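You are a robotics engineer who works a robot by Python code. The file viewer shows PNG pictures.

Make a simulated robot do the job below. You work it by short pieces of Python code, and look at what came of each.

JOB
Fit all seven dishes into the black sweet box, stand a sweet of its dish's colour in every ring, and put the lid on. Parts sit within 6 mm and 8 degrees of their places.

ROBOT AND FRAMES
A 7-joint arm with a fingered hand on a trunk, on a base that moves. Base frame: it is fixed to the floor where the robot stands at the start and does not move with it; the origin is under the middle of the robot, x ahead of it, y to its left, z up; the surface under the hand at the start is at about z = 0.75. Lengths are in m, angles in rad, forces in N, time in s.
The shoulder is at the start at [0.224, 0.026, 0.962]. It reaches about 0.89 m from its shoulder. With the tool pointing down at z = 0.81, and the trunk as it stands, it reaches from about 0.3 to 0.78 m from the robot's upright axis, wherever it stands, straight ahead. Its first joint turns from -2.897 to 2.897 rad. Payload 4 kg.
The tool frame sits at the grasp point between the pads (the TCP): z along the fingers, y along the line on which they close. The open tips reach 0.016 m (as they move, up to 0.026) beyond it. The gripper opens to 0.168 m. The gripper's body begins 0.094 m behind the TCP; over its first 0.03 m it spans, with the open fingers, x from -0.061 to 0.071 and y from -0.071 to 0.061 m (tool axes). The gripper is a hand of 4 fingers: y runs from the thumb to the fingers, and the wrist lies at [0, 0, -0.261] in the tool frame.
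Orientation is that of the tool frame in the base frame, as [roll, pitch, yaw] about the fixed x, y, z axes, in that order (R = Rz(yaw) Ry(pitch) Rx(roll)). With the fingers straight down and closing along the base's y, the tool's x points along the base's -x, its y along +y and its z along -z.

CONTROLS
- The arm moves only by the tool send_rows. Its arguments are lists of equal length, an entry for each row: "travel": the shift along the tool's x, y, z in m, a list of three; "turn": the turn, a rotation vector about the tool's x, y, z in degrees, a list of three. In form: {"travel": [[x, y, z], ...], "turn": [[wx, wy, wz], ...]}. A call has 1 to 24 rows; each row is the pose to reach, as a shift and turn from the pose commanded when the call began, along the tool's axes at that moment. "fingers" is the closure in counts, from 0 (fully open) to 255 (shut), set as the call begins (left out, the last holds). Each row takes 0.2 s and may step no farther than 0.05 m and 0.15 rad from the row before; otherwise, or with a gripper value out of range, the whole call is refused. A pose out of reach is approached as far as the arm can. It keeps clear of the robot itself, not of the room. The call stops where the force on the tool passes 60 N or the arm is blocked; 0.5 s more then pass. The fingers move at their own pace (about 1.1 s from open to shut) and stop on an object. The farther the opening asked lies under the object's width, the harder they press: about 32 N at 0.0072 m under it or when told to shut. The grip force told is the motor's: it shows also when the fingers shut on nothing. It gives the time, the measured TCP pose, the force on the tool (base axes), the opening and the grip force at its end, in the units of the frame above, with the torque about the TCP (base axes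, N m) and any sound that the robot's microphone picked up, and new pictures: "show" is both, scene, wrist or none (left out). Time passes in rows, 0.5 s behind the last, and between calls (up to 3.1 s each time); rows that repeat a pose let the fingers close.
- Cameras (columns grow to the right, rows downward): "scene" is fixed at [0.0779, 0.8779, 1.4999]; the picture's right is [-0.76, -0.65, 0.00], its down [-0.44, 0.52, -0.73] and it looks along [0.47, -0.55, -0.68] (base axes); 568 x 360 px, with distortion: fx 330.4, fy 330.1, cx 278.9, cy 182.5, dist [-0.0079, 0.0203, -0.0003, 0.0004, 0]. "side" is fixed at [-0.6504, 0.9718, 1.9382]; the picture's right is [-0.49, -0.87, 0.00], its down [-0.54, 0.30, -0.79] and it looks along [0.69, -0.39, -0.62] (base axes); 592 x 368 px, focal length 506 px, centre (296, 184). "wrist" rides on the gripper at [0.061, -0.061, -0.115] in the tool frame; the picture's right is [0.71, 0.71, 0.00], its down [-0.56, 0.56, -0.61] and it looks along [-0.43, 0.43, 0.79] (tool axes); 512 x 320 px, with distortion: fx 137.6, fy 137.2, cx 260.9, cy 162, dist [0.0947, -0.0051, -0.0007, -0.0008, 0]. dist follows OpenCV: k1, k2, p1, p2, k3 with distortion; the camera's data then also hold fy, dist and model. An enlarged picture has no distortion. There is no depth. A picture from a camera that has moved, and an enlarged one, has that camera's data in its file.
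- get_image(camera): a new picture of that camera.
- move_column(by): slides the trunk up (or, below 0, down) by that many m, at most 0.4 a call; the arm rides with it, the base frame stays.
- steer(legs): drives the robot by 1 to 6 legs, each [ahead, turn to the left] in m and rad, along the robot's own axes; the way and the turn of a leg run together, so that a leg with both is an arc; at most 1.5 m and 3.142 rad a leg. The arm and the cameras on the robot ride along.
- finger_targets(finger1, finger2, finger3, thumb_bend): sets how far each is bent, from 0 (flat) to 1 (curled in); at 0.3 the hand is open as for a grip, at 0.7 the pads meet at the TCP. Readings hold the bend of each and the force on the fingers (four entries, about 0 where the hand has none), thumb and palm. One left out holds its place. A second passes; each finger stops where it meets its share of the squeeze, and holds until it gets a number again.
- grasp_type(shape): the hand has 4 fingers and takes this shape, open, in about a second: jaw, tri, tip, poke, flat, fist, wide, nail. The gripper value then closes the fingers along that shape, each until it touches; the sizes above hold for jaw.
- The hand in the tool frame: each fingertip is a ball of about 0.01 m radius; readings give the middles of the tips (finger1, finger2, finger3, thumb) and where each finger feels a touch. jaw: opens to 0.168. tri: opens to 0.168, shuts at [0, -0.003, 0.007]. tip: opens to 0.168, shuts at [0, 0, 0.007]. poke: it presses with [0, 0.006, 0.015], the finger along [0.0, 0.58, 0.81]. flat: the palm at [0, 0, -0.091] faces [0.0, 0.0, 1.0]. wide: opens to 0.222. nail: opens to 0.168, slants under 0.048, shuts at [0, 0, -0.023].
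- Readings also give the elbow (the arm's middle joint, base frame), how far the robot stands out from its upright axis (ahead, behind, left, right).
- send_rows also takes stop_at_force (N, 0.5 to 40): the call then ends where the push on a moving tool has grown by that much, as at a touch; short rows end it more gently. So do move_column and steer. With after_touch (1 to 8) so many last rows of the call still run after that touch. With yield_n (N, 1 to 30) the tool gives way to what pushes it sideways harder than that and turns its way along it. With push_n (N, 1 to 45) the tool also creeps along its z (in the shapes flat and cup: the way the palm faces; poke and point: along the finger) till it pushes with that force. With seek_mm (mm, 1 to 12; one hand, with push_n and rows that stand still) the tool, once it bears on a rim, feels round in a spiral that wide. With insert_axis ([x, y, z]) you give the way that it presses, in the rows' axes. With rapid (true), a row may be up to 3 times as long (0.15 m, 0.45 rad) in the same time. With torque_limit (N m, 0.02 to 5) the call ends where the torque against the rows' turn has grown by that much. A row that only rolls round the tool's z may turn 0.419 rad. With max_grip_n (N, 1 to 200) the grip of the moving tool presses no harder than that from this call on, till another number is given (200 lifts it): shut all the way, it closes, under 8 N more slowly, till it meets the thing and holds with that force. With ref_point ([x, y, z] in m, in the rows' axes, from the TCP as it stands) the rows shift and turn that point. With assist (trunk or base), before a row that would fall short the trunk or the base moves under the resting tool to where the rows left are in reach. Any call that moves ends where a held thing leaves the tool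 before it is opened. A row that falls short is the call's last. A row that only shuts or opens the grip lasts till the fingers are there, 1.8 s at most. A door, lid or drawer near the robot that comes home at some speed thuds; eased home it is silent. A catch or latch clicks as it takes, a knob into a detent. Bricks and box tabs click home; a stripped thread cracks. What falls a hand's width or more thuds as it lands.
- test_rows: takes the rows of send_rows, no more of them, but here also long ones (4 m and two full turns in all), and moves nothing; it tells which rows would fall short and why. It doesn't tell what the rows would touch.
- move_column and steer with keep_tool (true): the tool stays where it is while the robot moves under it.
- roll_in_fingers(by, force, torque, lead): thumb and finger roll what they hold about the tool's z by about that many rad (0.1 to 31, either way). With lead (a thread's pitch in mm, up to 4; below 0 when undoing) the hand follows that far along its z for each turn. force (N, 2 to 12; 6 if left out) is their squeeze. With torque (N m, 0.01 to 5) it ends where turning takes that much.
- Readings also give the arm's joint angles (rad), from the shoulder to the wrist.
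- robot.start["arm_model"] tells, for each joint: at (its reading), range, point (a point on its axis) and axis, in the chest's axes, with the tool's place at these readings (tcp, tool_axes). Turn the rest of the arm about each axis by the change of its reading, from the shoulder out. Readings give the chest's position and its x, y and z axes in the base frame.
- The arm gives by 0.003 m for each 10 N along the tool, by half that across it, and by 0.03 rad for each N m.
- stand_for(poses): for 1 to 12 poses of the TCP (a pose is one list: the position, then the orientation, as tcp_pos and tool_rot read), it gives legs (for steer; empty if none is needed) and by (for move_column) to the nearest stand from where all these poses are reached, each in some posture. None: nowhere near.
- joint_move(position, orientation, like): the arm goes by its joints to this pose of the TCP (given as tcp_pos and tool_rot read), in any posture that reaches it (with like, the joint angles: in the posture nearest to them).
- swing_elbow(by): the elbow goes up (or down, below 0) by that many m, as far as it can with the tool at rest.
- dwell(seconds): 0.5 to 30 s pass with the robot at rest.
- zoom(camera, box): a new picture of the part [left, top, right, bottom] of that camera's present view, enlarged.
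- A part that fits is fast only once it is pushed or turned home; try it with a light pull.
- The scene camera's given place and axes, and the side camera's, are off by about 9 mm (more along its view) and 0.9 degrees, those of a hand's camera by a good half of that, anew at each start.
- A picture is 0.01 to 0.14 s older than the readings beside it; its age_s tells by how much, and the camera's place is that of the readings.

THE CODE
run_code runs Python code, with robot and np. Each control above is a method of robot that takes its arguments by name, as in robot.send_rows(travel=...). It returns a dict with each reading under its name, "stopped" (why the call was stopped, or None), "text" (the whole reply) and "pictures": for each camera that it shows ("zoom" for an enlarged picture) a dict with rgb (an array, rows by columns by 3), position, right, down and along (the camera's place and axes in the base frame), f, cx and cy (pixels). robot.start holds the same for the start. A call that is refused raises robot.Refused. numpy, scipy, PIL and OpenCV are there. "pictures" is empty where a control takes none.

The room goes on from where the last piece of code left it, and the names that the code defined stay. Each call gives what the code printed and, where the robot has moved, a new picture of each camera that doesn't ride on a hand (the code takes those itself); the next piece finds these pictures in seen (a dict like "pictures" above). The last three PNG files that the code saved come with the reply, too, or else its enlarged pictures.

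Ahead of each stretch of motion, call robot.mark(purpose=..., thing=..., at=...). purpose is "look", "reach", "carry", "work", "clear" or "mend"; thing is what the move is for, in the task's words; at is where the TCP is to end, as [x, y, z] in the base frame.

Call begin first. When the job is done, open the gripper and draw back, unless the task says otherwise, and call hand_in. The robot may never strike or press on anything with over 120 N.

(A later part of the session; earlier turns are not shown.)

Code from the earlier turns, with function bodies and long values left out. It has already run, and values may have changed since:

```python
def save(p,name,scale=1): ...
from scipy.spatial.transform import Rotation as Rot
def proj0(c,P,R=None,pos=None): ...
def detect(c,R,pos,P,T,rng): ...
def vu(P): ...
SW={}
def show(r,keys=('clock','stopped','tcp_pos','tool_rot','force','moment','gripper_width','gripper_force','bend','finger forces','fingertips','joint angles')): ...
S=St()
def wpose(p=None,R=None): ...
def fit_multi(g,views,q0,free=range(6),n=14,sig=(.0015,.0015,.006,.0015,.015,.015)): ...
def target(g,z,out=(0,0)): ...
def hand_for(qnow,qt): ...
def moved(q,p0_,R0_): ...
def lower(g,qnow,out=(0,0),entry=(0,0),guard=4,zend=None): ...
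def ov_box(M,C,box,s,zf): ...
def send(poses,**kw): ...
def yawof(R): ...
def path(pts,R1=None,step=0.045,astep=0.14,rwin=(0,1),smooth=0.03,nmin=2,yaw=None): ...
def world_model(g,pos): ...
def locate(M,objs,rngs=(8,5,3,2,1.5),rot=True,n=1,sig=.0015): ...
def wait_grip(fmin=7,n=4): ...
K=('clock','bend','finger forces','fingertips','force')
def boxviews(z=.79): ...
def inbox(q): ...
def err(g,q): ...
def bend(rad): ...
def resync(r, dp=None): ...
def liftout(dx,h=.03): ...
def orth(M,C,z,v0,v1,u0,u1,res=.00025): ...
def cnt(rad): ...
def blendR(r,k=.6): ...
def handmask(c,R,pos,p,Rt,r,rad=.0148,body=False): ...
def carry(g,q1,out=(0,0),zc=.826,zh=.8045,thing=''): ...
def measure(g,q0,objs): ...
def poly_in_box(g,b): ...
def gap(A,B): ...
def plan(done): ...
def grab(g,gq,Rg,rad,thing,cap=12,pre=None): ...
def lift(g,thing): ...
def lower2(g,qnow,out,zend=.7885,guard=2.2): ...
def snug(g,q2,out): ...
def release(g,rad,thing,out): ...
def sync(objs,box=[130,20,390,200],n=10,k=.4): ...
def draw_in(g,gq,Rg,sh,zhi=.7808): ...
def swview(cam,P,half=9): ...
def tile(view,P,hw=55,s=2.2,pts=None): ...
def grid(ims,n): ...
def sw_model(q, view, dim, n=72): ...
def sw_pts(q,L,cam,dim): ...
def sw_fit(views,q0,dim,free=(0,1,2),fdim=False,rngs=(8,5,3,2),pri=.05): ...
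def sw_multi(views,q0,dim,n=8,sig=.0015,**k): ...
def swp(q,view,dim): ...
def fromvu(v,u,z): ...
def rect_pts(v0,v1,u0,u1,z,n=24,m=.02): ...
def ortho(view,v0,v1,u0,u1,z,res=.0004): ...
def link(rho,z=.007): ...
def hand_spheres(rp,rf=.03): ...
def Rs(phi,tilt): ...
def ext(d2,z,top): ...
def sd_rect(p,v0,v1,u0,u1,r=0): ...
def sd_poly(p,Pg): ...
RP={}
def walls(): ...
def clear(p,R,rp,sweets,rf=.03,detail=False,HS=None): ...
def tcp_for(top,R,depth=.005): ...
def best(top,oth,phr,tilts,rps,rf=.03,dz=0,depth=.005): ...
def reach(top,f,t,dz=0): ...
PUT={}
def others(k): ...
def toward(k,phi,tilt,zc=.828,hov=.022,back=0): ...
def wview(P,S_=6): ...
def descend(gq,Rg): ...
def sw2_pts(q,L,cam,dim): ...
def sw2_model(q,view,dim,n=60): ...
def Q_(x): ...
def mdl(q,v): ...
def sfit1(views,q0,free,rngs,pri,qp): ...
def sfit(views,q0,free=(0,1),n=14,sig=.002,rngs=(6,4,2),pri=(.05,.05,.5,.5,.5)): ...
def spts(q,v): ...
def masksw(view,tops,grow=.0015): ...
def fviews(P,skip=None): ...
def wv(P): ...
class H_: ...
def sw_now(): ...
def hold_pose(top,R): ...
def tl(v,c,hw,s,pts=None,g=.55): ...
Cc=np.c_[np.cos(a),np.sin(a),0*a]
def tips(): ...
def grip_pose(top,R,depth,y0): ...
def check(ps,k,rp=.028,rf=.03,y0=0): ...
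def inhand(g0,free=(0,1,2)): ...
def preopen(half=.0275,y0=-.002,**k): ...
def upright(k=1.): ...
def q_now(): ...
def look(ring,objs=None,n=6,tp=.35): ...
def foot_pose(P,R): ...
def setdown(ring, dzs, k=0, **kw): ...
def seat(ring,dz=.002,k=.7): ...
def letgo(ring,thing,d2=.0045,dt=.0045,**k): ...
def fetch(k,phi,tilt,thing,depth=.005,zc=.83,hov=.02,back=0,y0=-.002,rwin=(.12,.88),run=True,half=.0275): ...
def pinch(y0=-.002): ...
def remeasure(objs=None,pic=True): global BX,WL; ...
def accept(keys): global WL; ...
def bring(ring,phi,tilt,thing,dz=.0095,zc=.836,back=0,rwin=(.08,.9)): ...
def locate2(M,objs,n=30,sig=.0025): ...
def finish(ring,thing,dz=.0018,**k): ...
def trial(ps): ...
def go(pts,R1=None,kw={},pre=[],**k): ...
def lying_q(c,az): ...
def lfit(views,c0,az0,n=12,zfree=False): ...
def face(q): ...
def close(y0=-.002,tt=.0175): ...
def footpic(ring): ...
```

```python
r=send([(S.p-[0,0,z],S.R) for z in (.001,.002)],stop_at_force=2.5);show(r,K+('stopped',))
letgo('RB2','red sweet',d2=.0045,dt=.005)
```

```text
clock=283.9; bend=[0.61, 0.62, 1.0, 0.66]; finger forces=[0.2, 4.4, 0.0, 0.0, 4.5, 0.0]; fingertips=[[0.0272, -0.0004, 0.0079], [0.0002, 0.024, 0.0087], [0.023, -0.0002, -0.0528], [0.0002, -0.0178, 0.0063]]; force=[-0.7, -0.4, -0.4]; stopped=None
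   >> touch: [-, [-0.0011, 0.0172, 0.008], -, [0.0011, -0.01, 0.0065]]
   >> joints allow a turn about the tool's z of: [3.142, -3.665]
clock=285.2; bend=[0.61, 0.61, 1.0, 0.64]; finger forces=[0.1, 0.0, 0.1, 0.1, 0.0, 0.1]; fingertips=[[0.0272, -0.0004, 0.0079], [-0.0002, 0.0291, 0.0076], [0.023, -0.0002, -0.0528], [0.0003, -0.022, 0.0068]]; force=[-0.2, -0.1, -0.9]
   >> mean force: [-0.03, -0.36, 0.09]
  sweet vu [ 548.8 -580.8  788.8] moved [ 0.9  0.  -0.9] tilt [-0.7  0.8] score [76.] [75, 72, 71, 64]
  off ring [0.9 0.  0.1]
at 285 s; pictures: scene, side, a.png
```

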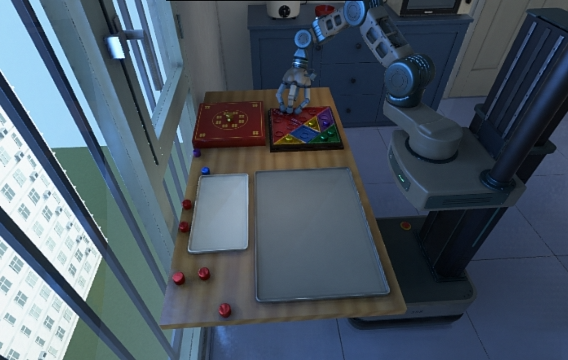

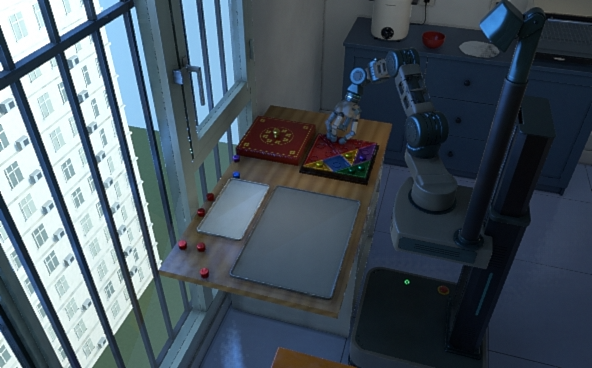

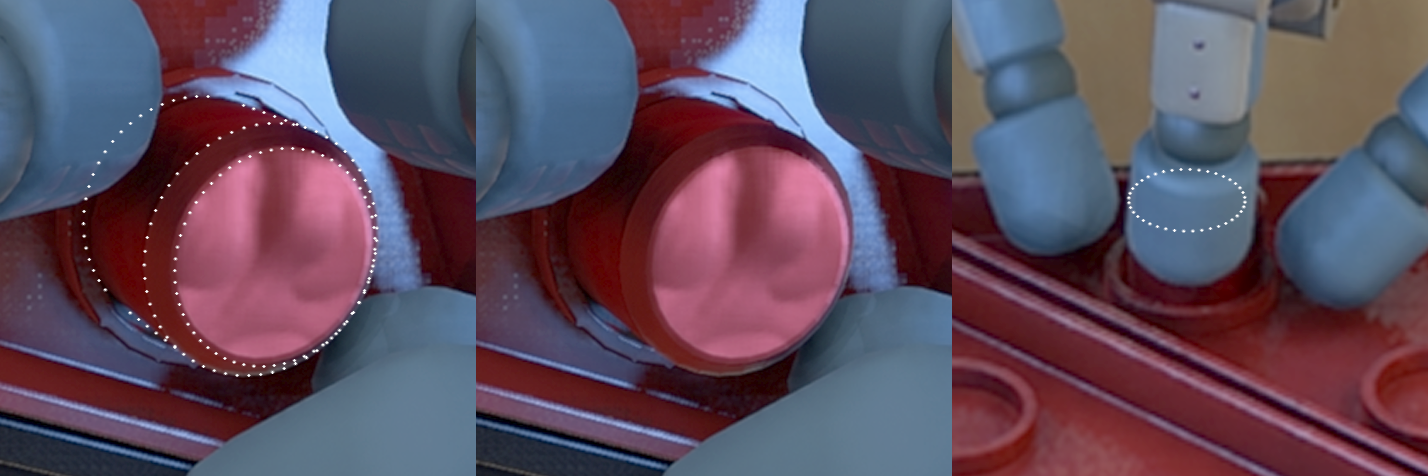

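```python
ok=fetch('r6',50,30,'red sweet',depth=.005,zc=.835)
```

```text
least clearance 8.0 mm table 1 row 0 of 1
  least clearance 23.5 mm RB2 3 row 0 of 23
clock=290.5; bend=[0.61, 0.61, 1.0, 0.64]; finger forces=[0.0, 0.0, 0.1, 0.0, 0.0, 0.0]; fingertips=[[0.0272, -0.0004, 0.0079], [0.0001, 0.0275, 0.0071], [0.023, -0.0002, -0.0528], [0.0003, -0.022, 0.0068]]; force=[0.5, 0.6, 0.7]; stopped=None
   >> joints allow a turn about the tool's z of: [1.571, -4.538]
  reading-tracked mm [-0.2 -6.1 -3.8] [-0.1   0.12  0.2 ]
clock=291.3; fingertips=[[0.0272, -0.0004, 0.0079], [-0.0003, 0.0255, 0.0072], [0.023, -0.0002, -0.0528], [0.0003, -0.0302, 0.0066]]
   >> mean force: [-0.24, 0.08, 0.27]
  sweet vu [771.1 230.9 773.7] moved [ 4.9 -0.5 -0.6] tilt [0. 0.] score [97.] [42, 41, 41, 40]
at 291 s; pictures: scene, side, a.png, b.png
```

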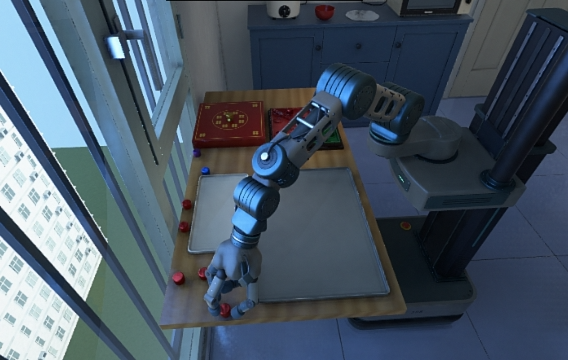

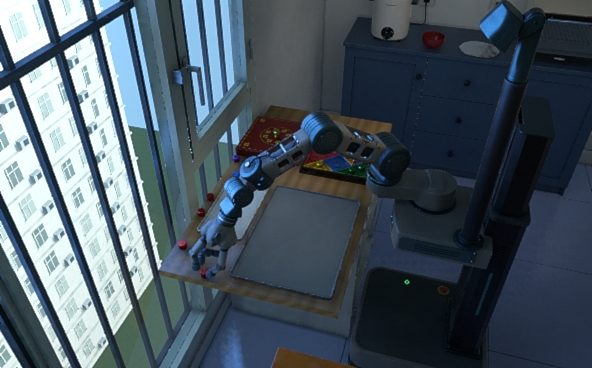

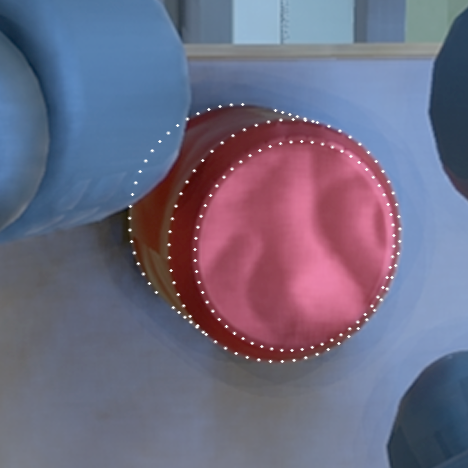

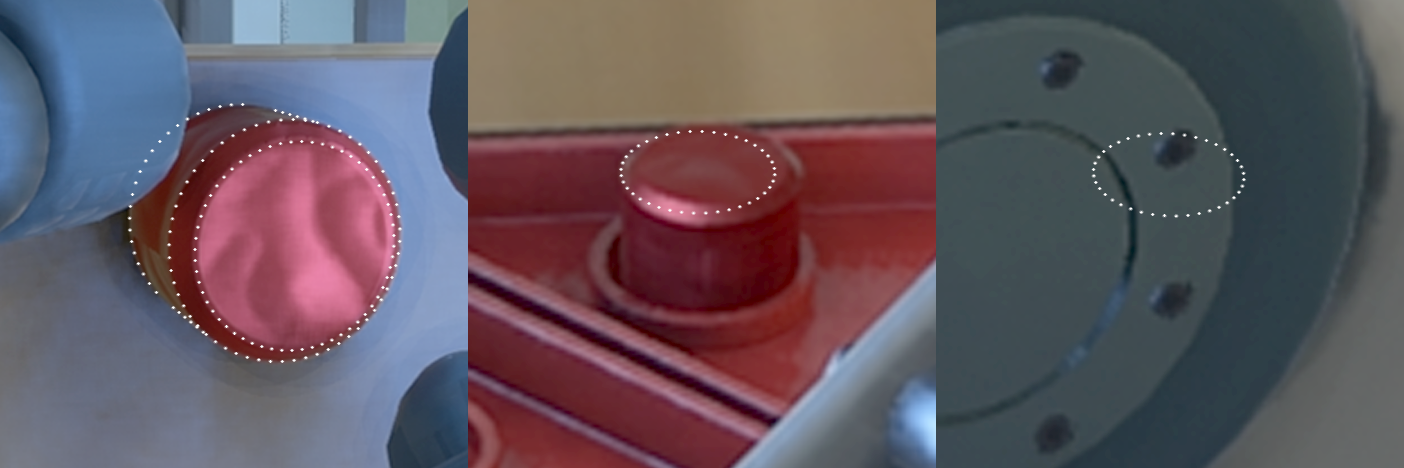

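```python
def pinch(y0=-.002):
    gq=grip_pose(SW[H_.k],H_.Rg,H_.depth,y0);r=descend(gq,H_.Rg);show(r,K)
    if r['stopped'] or np.linalg.norm(r['force'])>4 or max(r['finger forces'])>.45: print('touched something');return False
    return close(y0,.0168)
ok=pinch();print(ok)
if ok: off=bring('RB0',108,30,'red sweet',dz=.0125,zc=.84)
```

```text
clock=292.7; bend=[0.61, 0.63, 1.0, 0.6]; finger forces=[0.0, 0.1, 0.1, 0.0, 0.0, 0.0]; fingertips=[[0.0272, -0.0004, 0.0079], [-0.0003, 0.0255, 0.0072], [0.023, -0.0002, -0.0528], [0.0003, -0.0302, 0.0066]]; force=[0.8, -0.3, 0.2]
   >> joints allow a turn about the tool's z of: [1.571, -4.363]
clock=294.0; bend=[0.61, 0.62, 1.0, 0.66]; finger forces=[0.1, 4.1, 0.0, 0.0, 4.6, 0.1]; fingertips=[[0.0272, -0.0004, 0.0079], [0.0, 0.0244, 0.0119], [0.023, -0.0002, -0.0528], [0.0005, -0.0168, 0.0061]]; force=[-0.1, -0.7, 1.1]; tcp_pos=[0.3952, 0.6934, 0.7732]
   >> mean force: [0.02, -0.12, 0.86]
   >> touch: [-, [0.0012, 0.0157, 0.01], -, [-0.0008, -0.0103, 0.0076]]
  sweet vu [772.2 226.7 774.7] moved [ 1.6 -1.   0.4] tilt [1.4 4.8] score [72.] [72, 71, 50, 40]
  in hand [2.9 5.7 2.4]
True
  least clearance 2.9 mm walls 3 row 0 of 1
  least clearance 11.2 mm walls 3 row 23 of 24
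clock=299.3; bend=[0.61, 0.62, 1.0, 0.65]; finger forces=[0.0, 3.5, 0.0, 0.0, 3.4, 0.0]; fingertips=[[0.0272, -0.0004, 0.0079], [0.0, 0.0229, 0.0108], [0.023, -0.0002, -0.0528], [-0.0003, -0.0171, 0.0048]]; force=[-0.2, 0.4, 0.1]; stopped=None
   >> touch: [-, [0.0011, 0.0171, 0.009], -, [-0.0006, -0.01, 0.006]]
   >> joints allow a turn about the tool's z of: [4.014, -2.967]
  reading-tracked mm [ 2.1 -1.5 -0.7] [-0.07 -0.27  0.16]
  vision-tracked vu mm [ 0.6 -0.3 -1.3] deg [-0.01  0.1   0.04] score [326, 326, 326, 273, 185, 180] of 480 510 tries 9
  sweet vu [ 455.8 -579.8  800. ] moved [1.9 0.2 0.2] tilt [-2.6  5.5] score [75.] [75, 75, 74, 74]
  foot off ring [ 0.2 -0.7 11.4]
at 299 s; pictures: scene, side, a.png
```

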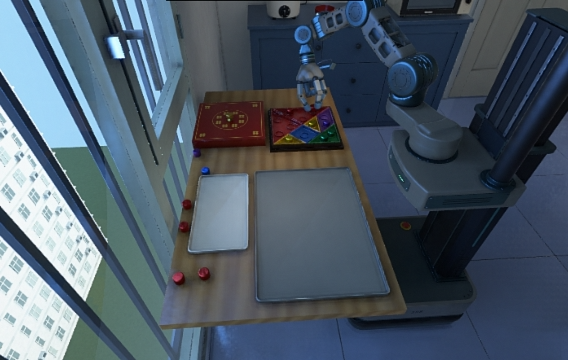

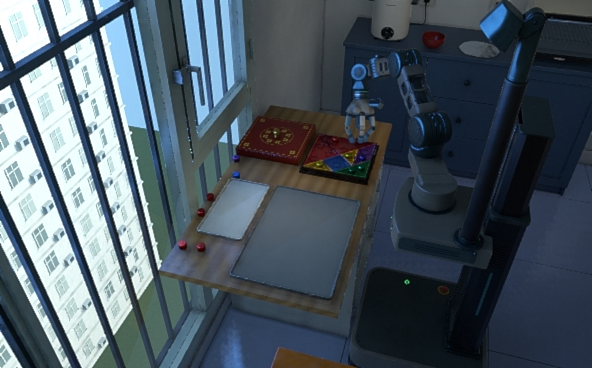

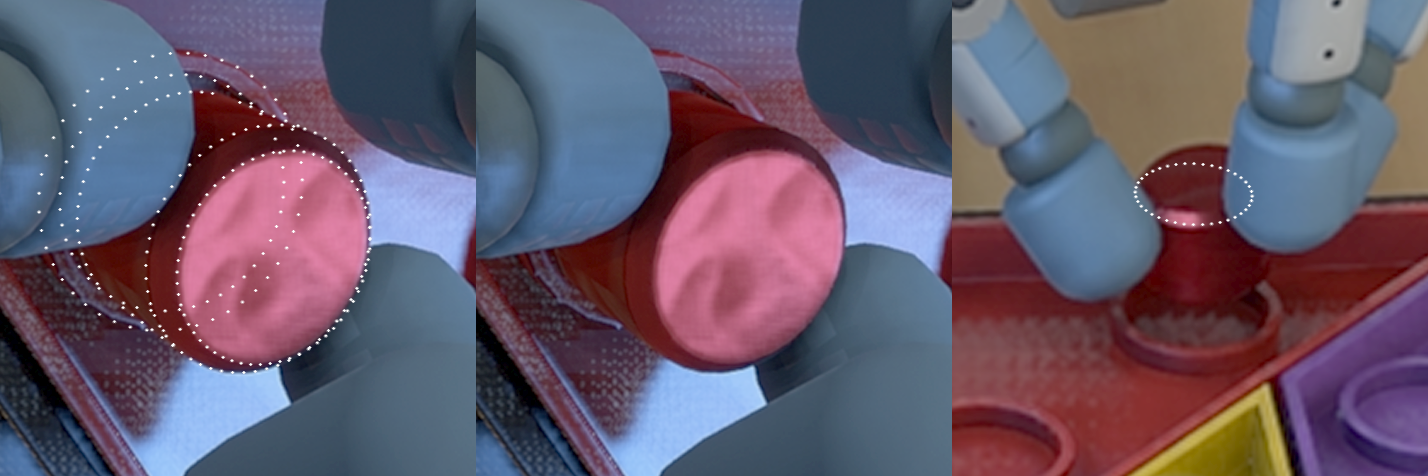

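```python
def rayfix(ring,apply=True):
    q=q_now();V=fviews(q[:3]);d=q[:3]-wpose()[1];d/=d[2];o=[]
    for v in V:
        v[0]['mask']=handmask(v[0],v[1],v[2],S.p,S.R,S.r,rad=.012,body=True)
        masksw(v,[t for t in PUT.values() if np.linalg.norm(t-v[2])<np.linalg.norm(q[:3]-v[2])])
    for t in np.arange(-.004,.0061,.0005):
        qq=q.copy();qq[:3]+=d*t;sc=0
        for v in V:
            P,T=mdl(qq,v)(qq);e,n,ok,st=detect(*v,P,T,2);dd=np.sum((proj0(v[0],P,v[1],v[2])-e)*n,1);sc+=np.sum(ok*np.minimum(st/8,1)*np.exp(-dd**2/1.3))
        o.append((sc,t))
    print('  ray scores',[(round(t*1000,1),round(s)) for s,t in o[::2]]);sc,t=max(o);print('  best',t*1000,round(sc))
    if apply: H_.t=S.R.T@(q[:3]+d*t-S.p);H_.bias=t
    q=q_now();off=q[:3]-S.R@H_.n*.02+[0,0,.02]-RP[ring];print('  foot off ring',(vu(off)*1000).round(1))
    c=RP[ring]-[0,0,.006];save(np.hstack([tl(v,c,52,6,pts=np.vstack([spts(q,v),Cc*.01716+np.r_[RP[ring][:2],.7738]]),g=.5) for v in V]),'b.png')
rayfix('RB0')
```

```text
ray scores [(np.float64(-4.0), 23), (np.float64(-3.0), 24), (np.float64(-2.0), 31), (np.float64(-1.0), 26), (np.float64(0.0), 26), (np.float64(1.0), 26), (np.float64(2.0), 32), (np.float64(3.0), 61), (np.float64(4.0), 27), (np.float64(5.0), 11), (np.float64(6.0), 8)]
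  best 3.0 61
  foot off ring [-1.3 -1.5 14.4]
at 299 s; pictures: b.png
```

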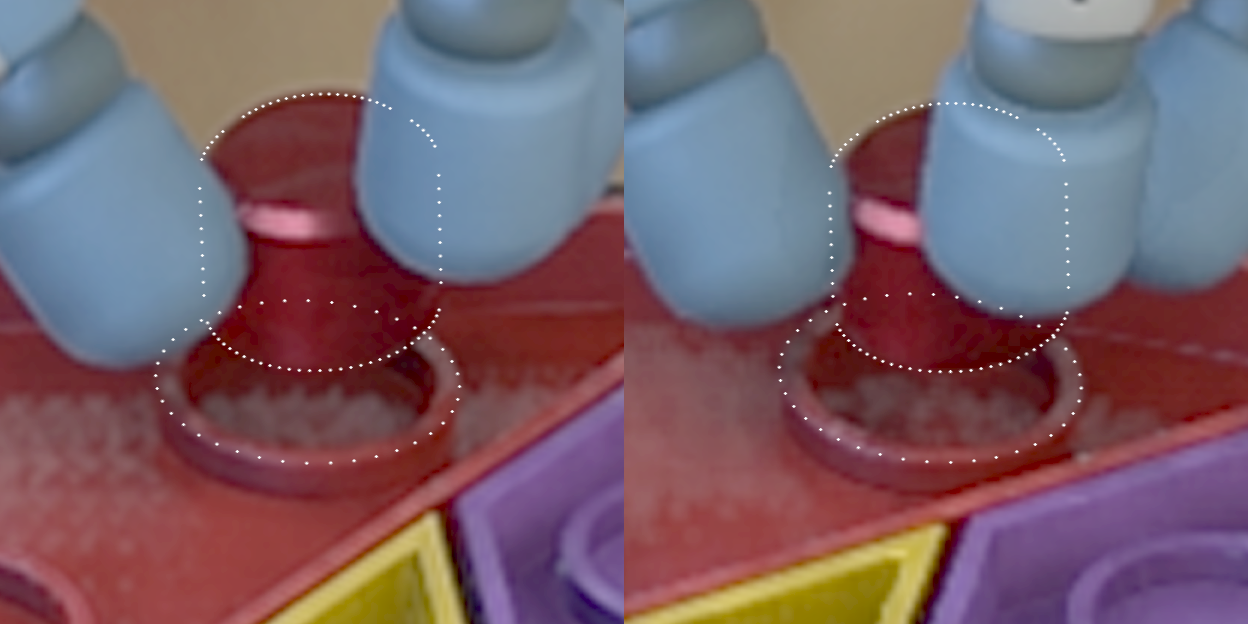

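```python
D2base=np.array([.01385,.0216,.00305,.01177]);DIM2=tuple(D2base*.979)
def tipdepth():
    t=np.array(S.r['fingertips']);print('  tips below the top, mm',[round(float((H_.t-t[i])@H_.n*1000),1) for i in (1,3)])
tipdepth()
r=setdown('RB0',(.012,.0095,.008,.0072),k=.85)
off=look('RB0');rayfix('RB0',apply=False);tipdepth()
```

```text
tips below the top, mm [9.1, 10.0]
clock=300.4; bend=[0.61, 0.62, 1.0, 0.65]; finger forces=[0.1, 3.4, 0.0, 0.0, 3.4, 0.0]; fingertips=[[0.0272, -0.0004, 0.0079], [0.0, 0.0229, 0.0108], [0.023, -0.0002, -0.0528], [-0.0003, -0.0171, 0.0048]]; force=[0.1, -0.3, -0.7]; stopped=None; tcp_pos=[0.7298, -0.1079, 0.7916]
   >> touch: [-, [0.0009, 0.0175, 0.0102], -, [-0.0013, -0.0103, 0.0061]]
   >> joints allow a turn about the tool's z of: [3.84, -2.967]
  vision-tracked vu mm [1.2 0.3 0. ] deg [ 0.03 -0.04  0.08] score [300, 299, 292, 194, 176, 175] of 456 485 tries 8
  sweet vu [ 455.1 -579.6  796. ] moved [-0.1 -0.1  0.1] tilt [-0.8  1.4] score [74.] [74, 73, 72, 70]
  foot off ring [0.9 0.1 7.3]
  ray scores [(np.float64(-4.0), 42), (np.float64(-3.0), 29), (np.float64(-2.0), 40), (np.float64(-1.0), 24), (np.float64(0.0), 64), (np.float64(1.0), 27), (np.float64(2.0), 11), (np.float64(3.0), 12), (np.float64(4.0), 8), (np.float64(5.0), 5), (np.float64(6.0), 4)]
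  best 0.0 64
  foot off ring [0.9 0.1 7.3]
  tips below the top, mm [9.0, 10.3]
at 300 s; pictures: scene, side, a.png, b.png
```

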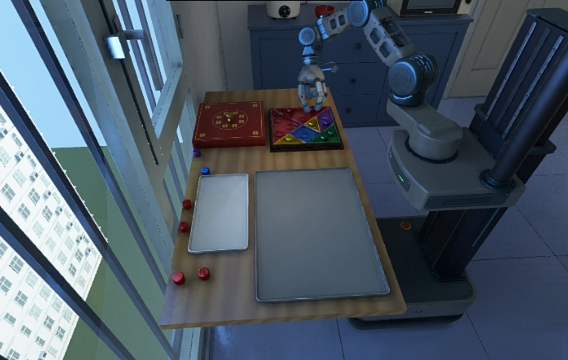

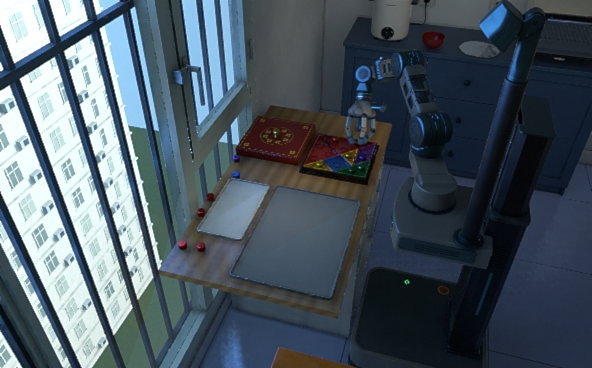

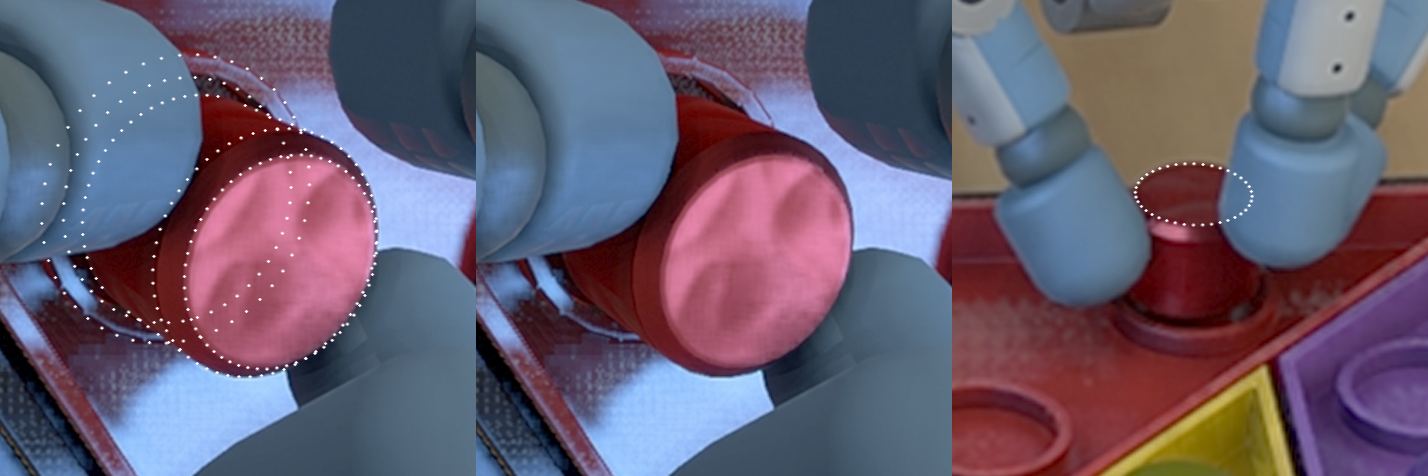

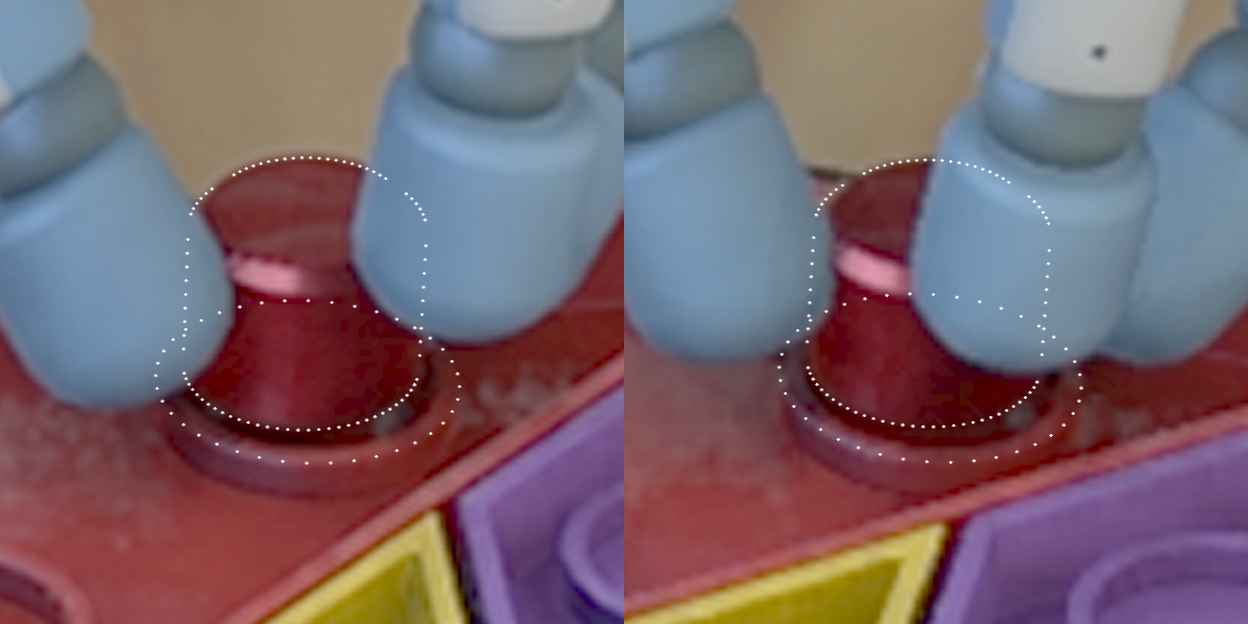

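```python
def finish(ring,thing,dz=.002,**k):
    off=seat(ring,dz,k=0)
    if np.linalg.norm(off[:2])<.0016 and off[2]<.004: letgo(ring,thing,**k);return True
    print('not let go')
finish('RB0','red sweet',dz=.0026,d2=.0045,dt=.005)
```

```text
clock=301.7; bend=[0.61, 0.62, 1.0, 0.65]; finger forces=[0.1, 3.4, 0.0, 0.1, 3.4, 0.0]; fingertips=[[0.0272, -0.0004, 0.0079], [0.0, 0.0229, 0.0108], [0.023, -0.0002, -0.0528], [-0.0003, -0.0171, 0.0048]]; force=[0.4, -0.2, -0.1]; stopped=None; tcp_pos=[0.7315, -0.1064, 0.7886]
   >> touch: [-, [0.0, 0.0175, 0.01], -, [-0.0004, -0.0098, 0.0054]]
   >> joints allow a turn about the tool's z of: [3.84, -2.967]
  vision-tracked vu mm [0.4 0.2 0.5] deg [-0.06 -0.   -0.11] score [297, 296, 294, 192, 186, 170] of 442 466 tries 11
  sweet vu [ 454.6 -579.5  791.8] moved [ 0.  0. -0.] tilt [-0.6  1.1] score [71.] [71, 69, 68, 68]
  foot off ring [0.5 0.3 3.1]
clock=303.0; bend=[0.61, 0.61, 1.0, 0.64]; finger forces=[0.0, 0.0, 0.0, 0.0, 0.0, 0.0]; fingertips=[[0.0272, -0.0004, 0.0079], [0.0002, 0.0267, 0.0065], [0.023, -0.0002, -0.0528], [-0.0005, -0.0199, 0.0063]]; force=[-0.8, 0.2, -0.6]
   >> mean force: [-0.29, 0.03, 1.12]
  sweet vu [ 455.2 -579.4  791.5] moved [1.5 0.7 1.8] tilt [ 0.7 -1.5] score [78.] [78, 78, 42, 41]
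  off ring [1.5 0.7 2.8]
at 303 s; pictures: scene, side, a.png
```

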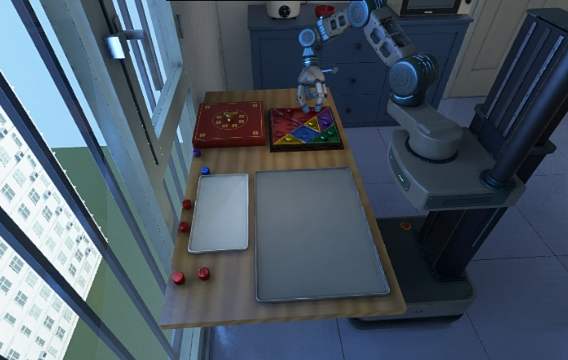

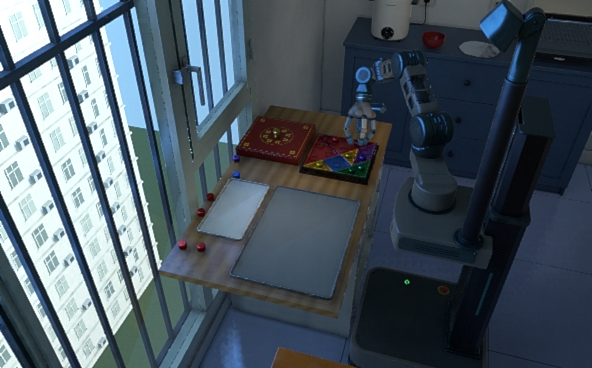

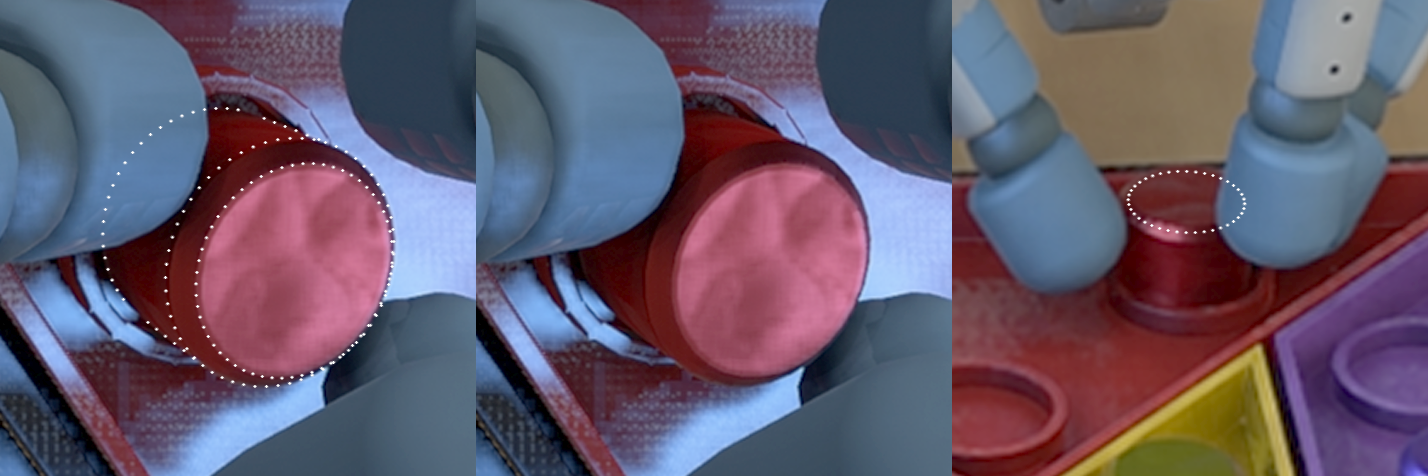

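```python
ok=fetch('r4',42,30,'red sweet',depth=.0056,zc=.835)
```

```text
least clearance 7.4 mm table 1 row 0 of 1
  least clearance 22.5 mm RB0 3 row 0 of 22
clock=308.0; bend=[0.61, 0.62, 1.0, 0.64]; finger forces=[0.0, 0.0, 0.0, 0.1, 0.1, 0.1]; fingertips=[[0.0272, -0.0004, 0.0079], [0.0002, 0.0267, 0.0065], [0.023, -0.0002, -0.0528], [0.0006, -0.022, 0.007]]; force=[-1.1, 0.0, 0.2]; stopped=None
   >> joints allow a turn about the tool's z of: [1.571, -4.363]
  reading-tracked mm [ 1.8 -4.8 -0.1] [-0.03  0.03 -0.34]
clock=308.9; fingertips=[[0.0272, -0.0004, 0.0079], [-0.0003, 0.0242, 0.0067], [0.023, -0.0002, -0.0528], [0.0006, -0.0297, 0.0068]]
   >> mean force: [0.03, -0.01, -0.17]
  sweet vu [823.1 133.3 773.1] moved [-0.3  0.4 -1.2] tilt [0. 0.] score [82.] [79, 79, 79, 79]
at 309 s; pictures: scene, side, a.png, b.png
```

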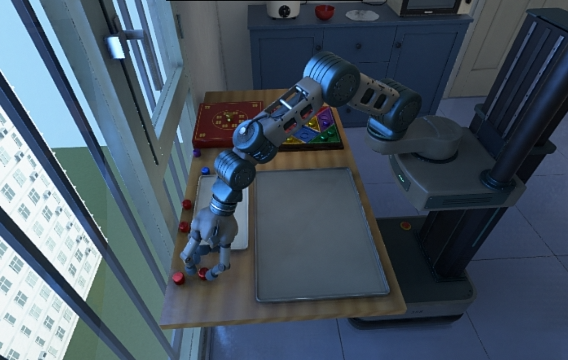

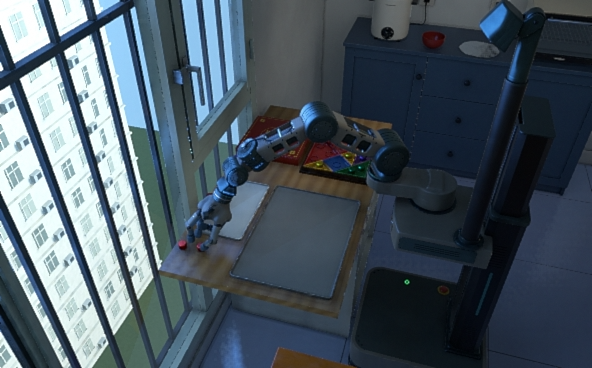

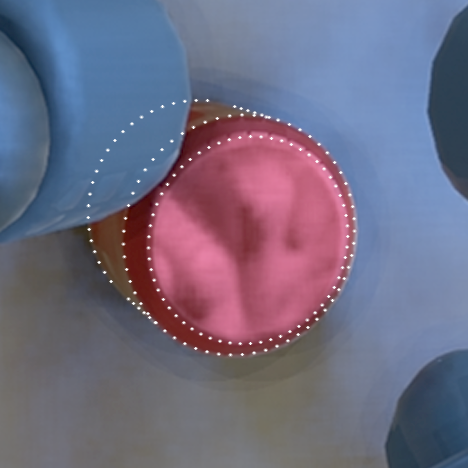

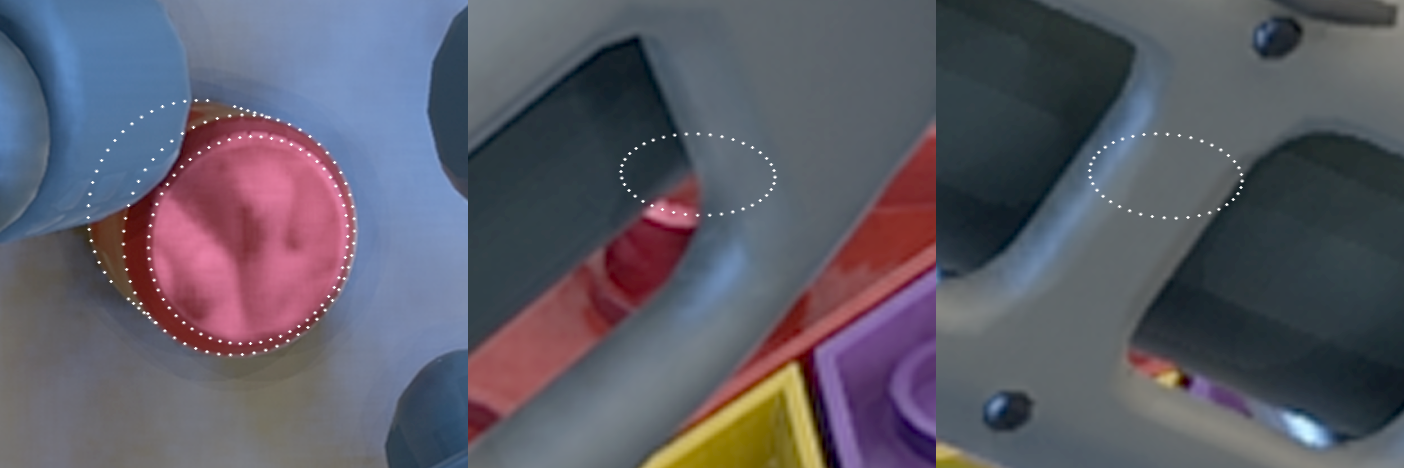

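```python
H_.depth=.0052
ok=pinch();print(ok);tipdepth()
if ok:
    off=bring('RB1',90,30,'red sweet',dz=.0115,zc=.84);rayfix('RB1',apply=False);tipdepth()
```

```text
clock=310.4; bend=[0.61, 0.63, 1.0, 0.6]; finger forces=[0.0, 0.0, 0.0, 0.1, 0.1, 0.0]; fingertips=[[0.0272, -0.0004, 0.0079], [-0.0003, 0.0242, 0.0067], [0.023, -0.0002, -0.0528], [0.0006, -0.0297, 0.0068]]; force=[0.3, 0.3, -0.4]
   >> joints allow a turn about the tool's z of: [1.571, -4.363]
clock=311.6; bend=[0.61, 0.62, 1.0, 0.66]; finger forces=[0.0, 3.8, 0.0, 0.1, 4.5, 0.0]; fingertips=[[0.0272, -0.0004, 0.0079], [-0.0001, 0.023, 0.0094], [0.023, -0.0002, -0.0528], [0.0003, -0.018, 0.0061]]; force=[0.1, -1.0, 3.0]; tcp_pos=[0.5037, 0.66, 0.7766]
   >> mean force: [0.02, -0.2, 0.76]
   >> touch: [-, [-0.0001, 0.0168, 0.0098], -, [0.0, -0.0102, 0.0068]]
  sweet vu [827.8 128.8 772.9] moved [ 1.4 -0.7 -1.4] tilt [2.2 2.5] score [64.] [64, 64, 64, 63]
  in hand [2.4 4.  4. ]
True
  tips below the top, mm [4.8, 4.1]
  least clearance 6.0 mm walls 3 row 0 of 1
  least clearance 11.2 mm walls 3 row 20 of 21
clock=316.4; bend=[0.61, 0.62, 1.0, 0.65]; finger forces=[0.0, 3.7, 0.0, 0.0, 3.6, 0.1]; fingertips=[[0.0272, -0.0004, 0.0079], [0.0002, 0.0236, 0.0105], [0.023, -0.0002, -0.0528], [-0.0004, -0.0169, 0.005]]; force=[-0.3, 0.1, 0.1]; stopped=None
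   >> touch: [-, [-0.0002, 0.0169, 0.0091], -, [-0.0005, -0.009, 0.006]]
   >> joints allow a turn about the tool's z of: [3.491, -3.491]
  reading-tracked mm [ 2.5 -3.2 -4.8] [ 0.18 -0.22  0.15]
  vision-tracked vu mm [ 2.1 -1.5 -3.1] deg [-0.18  0.04  0.03] score [263, 262, 262, 221, 220, 217] of 439 516 tries 43
  sweet vu [ 504.4 -535.3  798.4] moved [-0.5 -0.5  1.3] tilt [-0.2  4.6] score [60.] [60, 58, 57, 57]
  foot off ring [ 1.5 -2.   9.8]
  ray scores [(np.float64(-4.0), 26), (np.float64(-3.0), 30), (np.float64(-2.0), 34), (np.float64(-1.0), 36), (np.float64(0.0), 46), (np.float64(1.0), 42), (np.float64(2.0), 19), (np.float64(3.0), 31), (np.float64(4.0), 24), (np.float64(5.0), 11), (np.float64(6.0), 11)]
  best 0.0 46
  foot off ring [ 1.5 -2.   9.8]
  tips below the top, mm [5.8, 5.9]
at 316 s; pictures: scene, side, a.png, b.png
```

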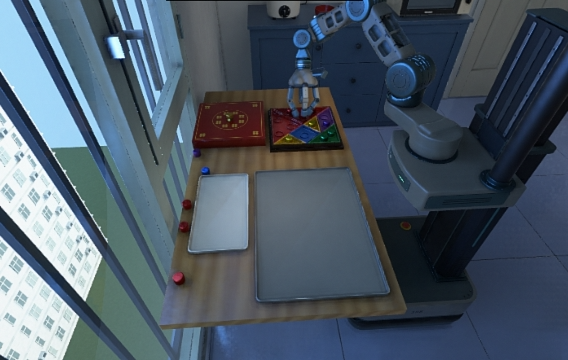

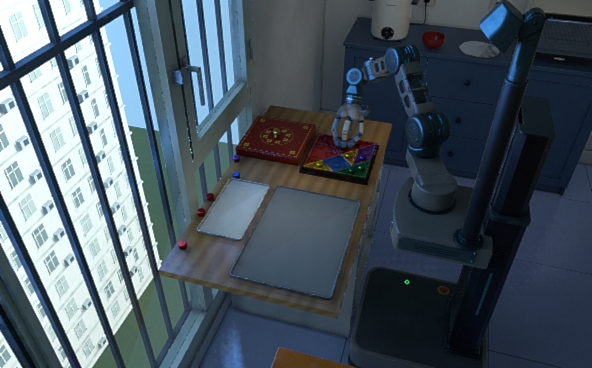

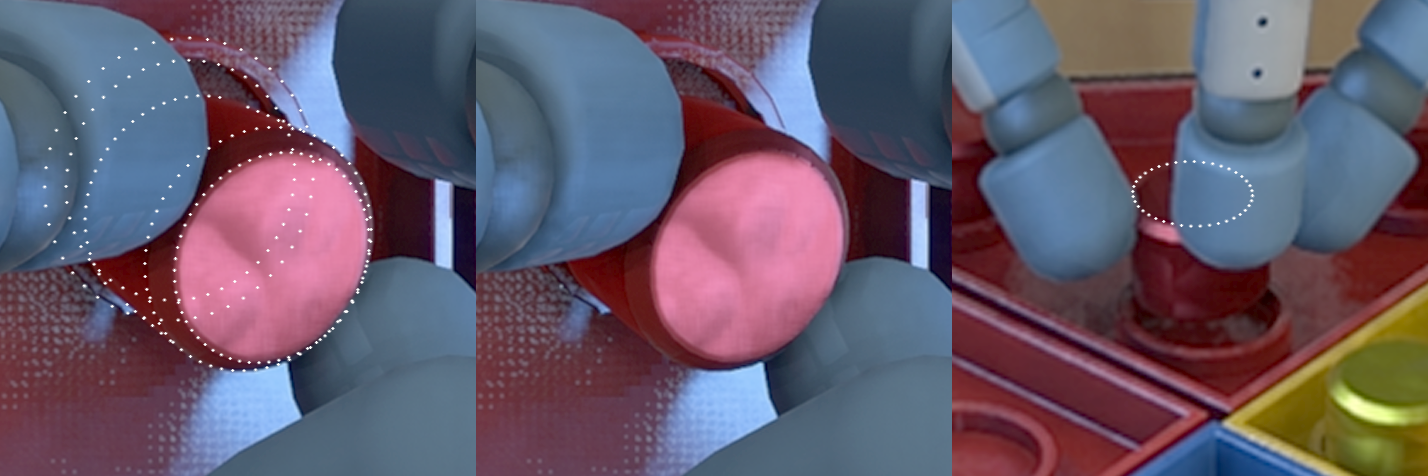

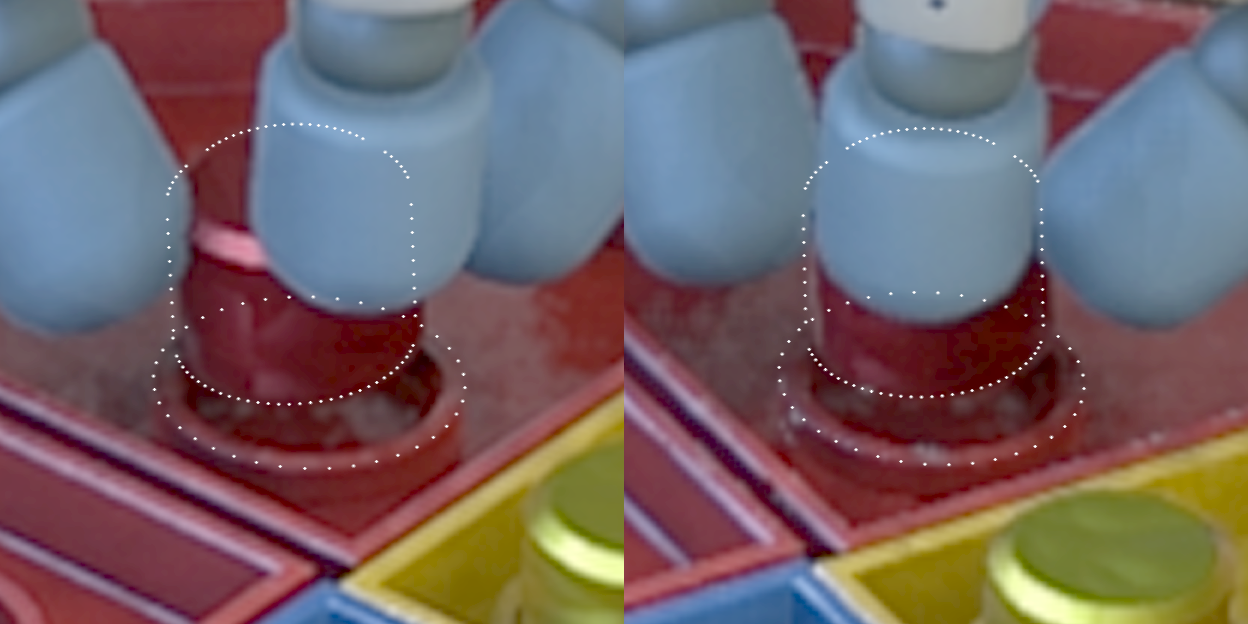

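```python
H_.t=H_.t+S.R.T@fromvu(-.0006,0,0)
r=setdown('RB1',(.009,.0078,.0072),k=.85)
off=look('RB1');rayfix('RB1',apply=False)
```

```text
clock=317.4; bend=[0.61, 0.62, 1.0, 0.65]; finger forces=[0.0, 3.7, 0.0, 0.0, 3.6, 0.0]; fingertips=[[0.0272, -0.0004, 0.0079], [0.0002, 0.0236, 0.0105], [0.023, -0.0002, -0.0528], [-0.0004, -0.0169, 0.005]]; force=[-0.5, -0.2, 0.0]; stopped=None; tcp_pos=[0.7298, -0.0416, 0.7957]
   >> touch: [-, [-0.0003, 0.0165, 0.0087], -, [0.0004, -0.0088, 0.0061]]
   >> joints allow a turn about the tool's z of: [3.491, -3.491]
  vision-tracked vu mm [0.1 1.  0.2] deg [0.06 0.22 0.07] score [242, 241, 241, 166, 159, 148] of 420 455 tries 11
  sweet vu [ 502.6 -532.3  796.1] moved [1.  0.1 0.1] tilt [-0.2  3.3] score [60.] [59, 59, 59, 55]
  foot off ring [0.2 1.  7.5]
  ray scores [(np.float64(-4.0), 41), (np.float64(-3.0), 39), (np.float64(-2.0), 42), (np.float64(-1.0), 39), (np.float64(0.0), 52), (np.float64(1.0), 36), (np.float64(2.0), 23), (np.float64(3.0), 27), (np.float64(4.0), 19), (np.float64(5.0), 18), (np.float64(6.0), 15)]
  best 0.5000000000000004 53
  foot off ring [0.2 1.  7.5]
at 317 s; pictures: scene, side, a.png, b.png
```

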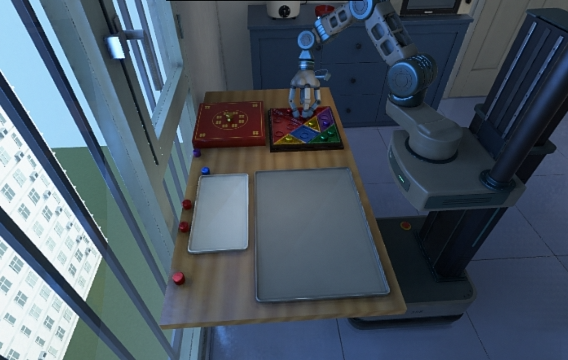

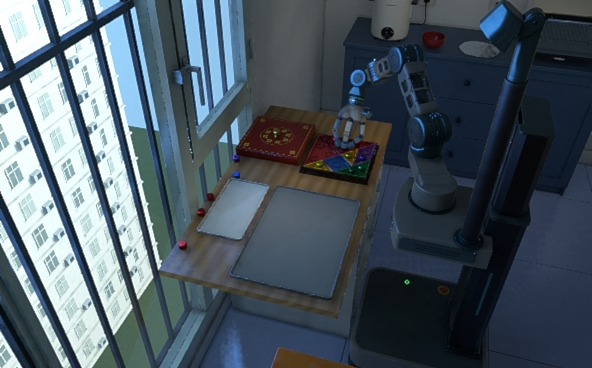

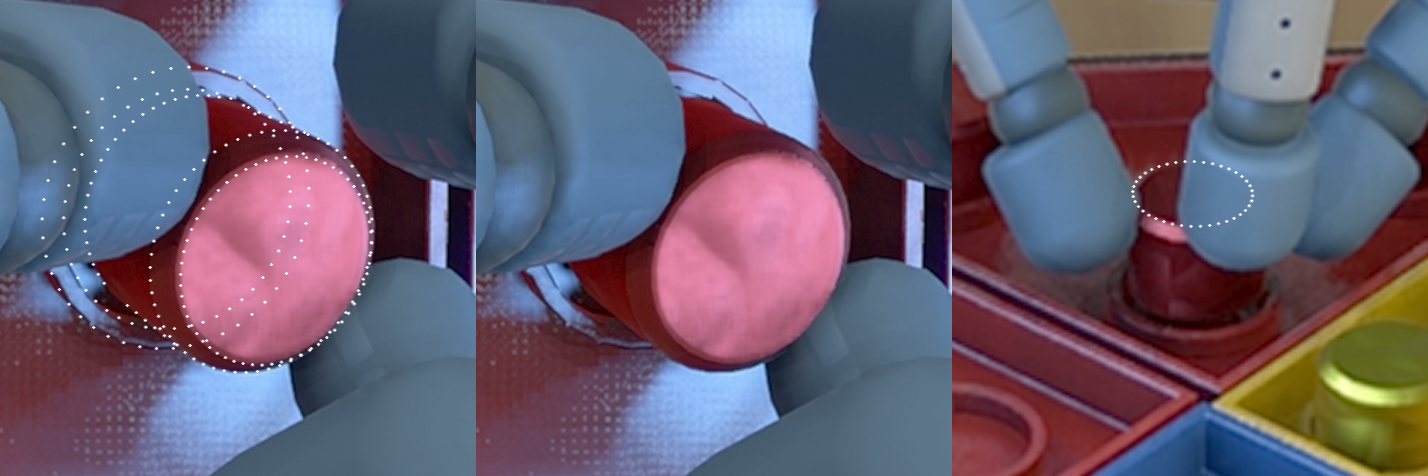

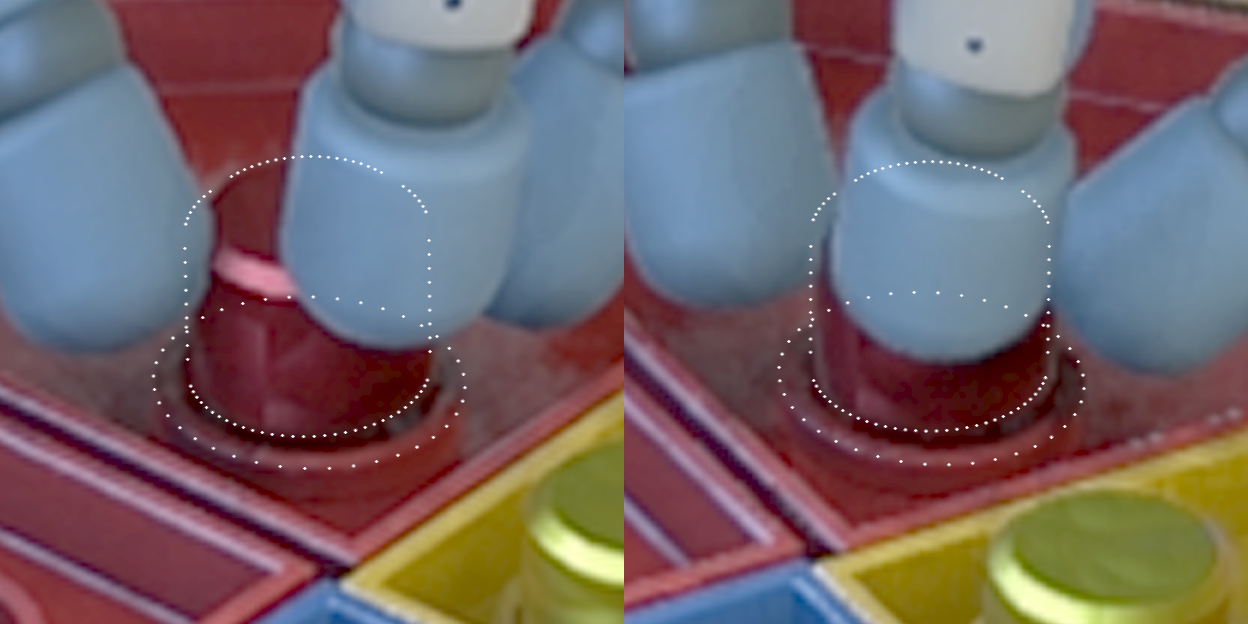

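```python
finish('RB1','red sweet',dz=.002,d2=.005,dt=.005)
```

```text
clock=318.7; bend=[0.61, 0.62, 1.0, 0.65]; finger forces=[0.0, 3.6, 0.0, 0.0, 3.6, 0.0]; fingertips=[[0.0272, -0.0004, 0.0079], [0.0002, 0.0236, 0.0105], [0.023, -0.0002, -0.0528], [-0.0004, -0.0169, 0.005]]; force=[-0.2, -0.8, -1.1]; stopped=None; tcp_pos=[0.7311, -0.0415, 0.7917]
   >> touch: [-, [0.0, 0.0166, 0.0083], -, [-0.0002, -0.0093, 0.0061]]
   >> joints allow a turn about the tool's z of: [3.665, -3.491]
  vision-tracked vu mm [ 0.9 -0.3  1.4] deg [-0.15 -0.11  0.01] score [223, 223, 218, 151, 150, 142] of 396 437 tries 11
  sweet vu [ 502.7 -533.6  792.3] moved [-0.5 -0.1  0.2] tilt [-0.3  1. ] score [61.] [60, 59, 55, 54]
  foot off ring [ 1.1 -0.4  3.6]
clock=320.0; bend=[0.61, 0.6, 1.0, 0.64]; finger forces=[0.0, 0.1, 0.0, 0.1, 0.0, 0.1]; fingertips=[[0.0272, -0.0004, 0.0079], [0.0, 0.0289, 0.0074], [0.023, -0.0002, -0.0528], [0.0001, -0.0214, 0.0055]]; force=[-0.2, -0.1, -0.6]
   >> mean force: [0.12, -0.24, 0.02]
  sweet vu [ 501.7 -533.3  791.9] moved [0.4 0.  2.2] tilt [-0.7 -0. ] score [76.] [75, 72, 72, 71]
  off ring [0.4 0.  3.2]
at 320 s; pictures: scene, side, a.png
```

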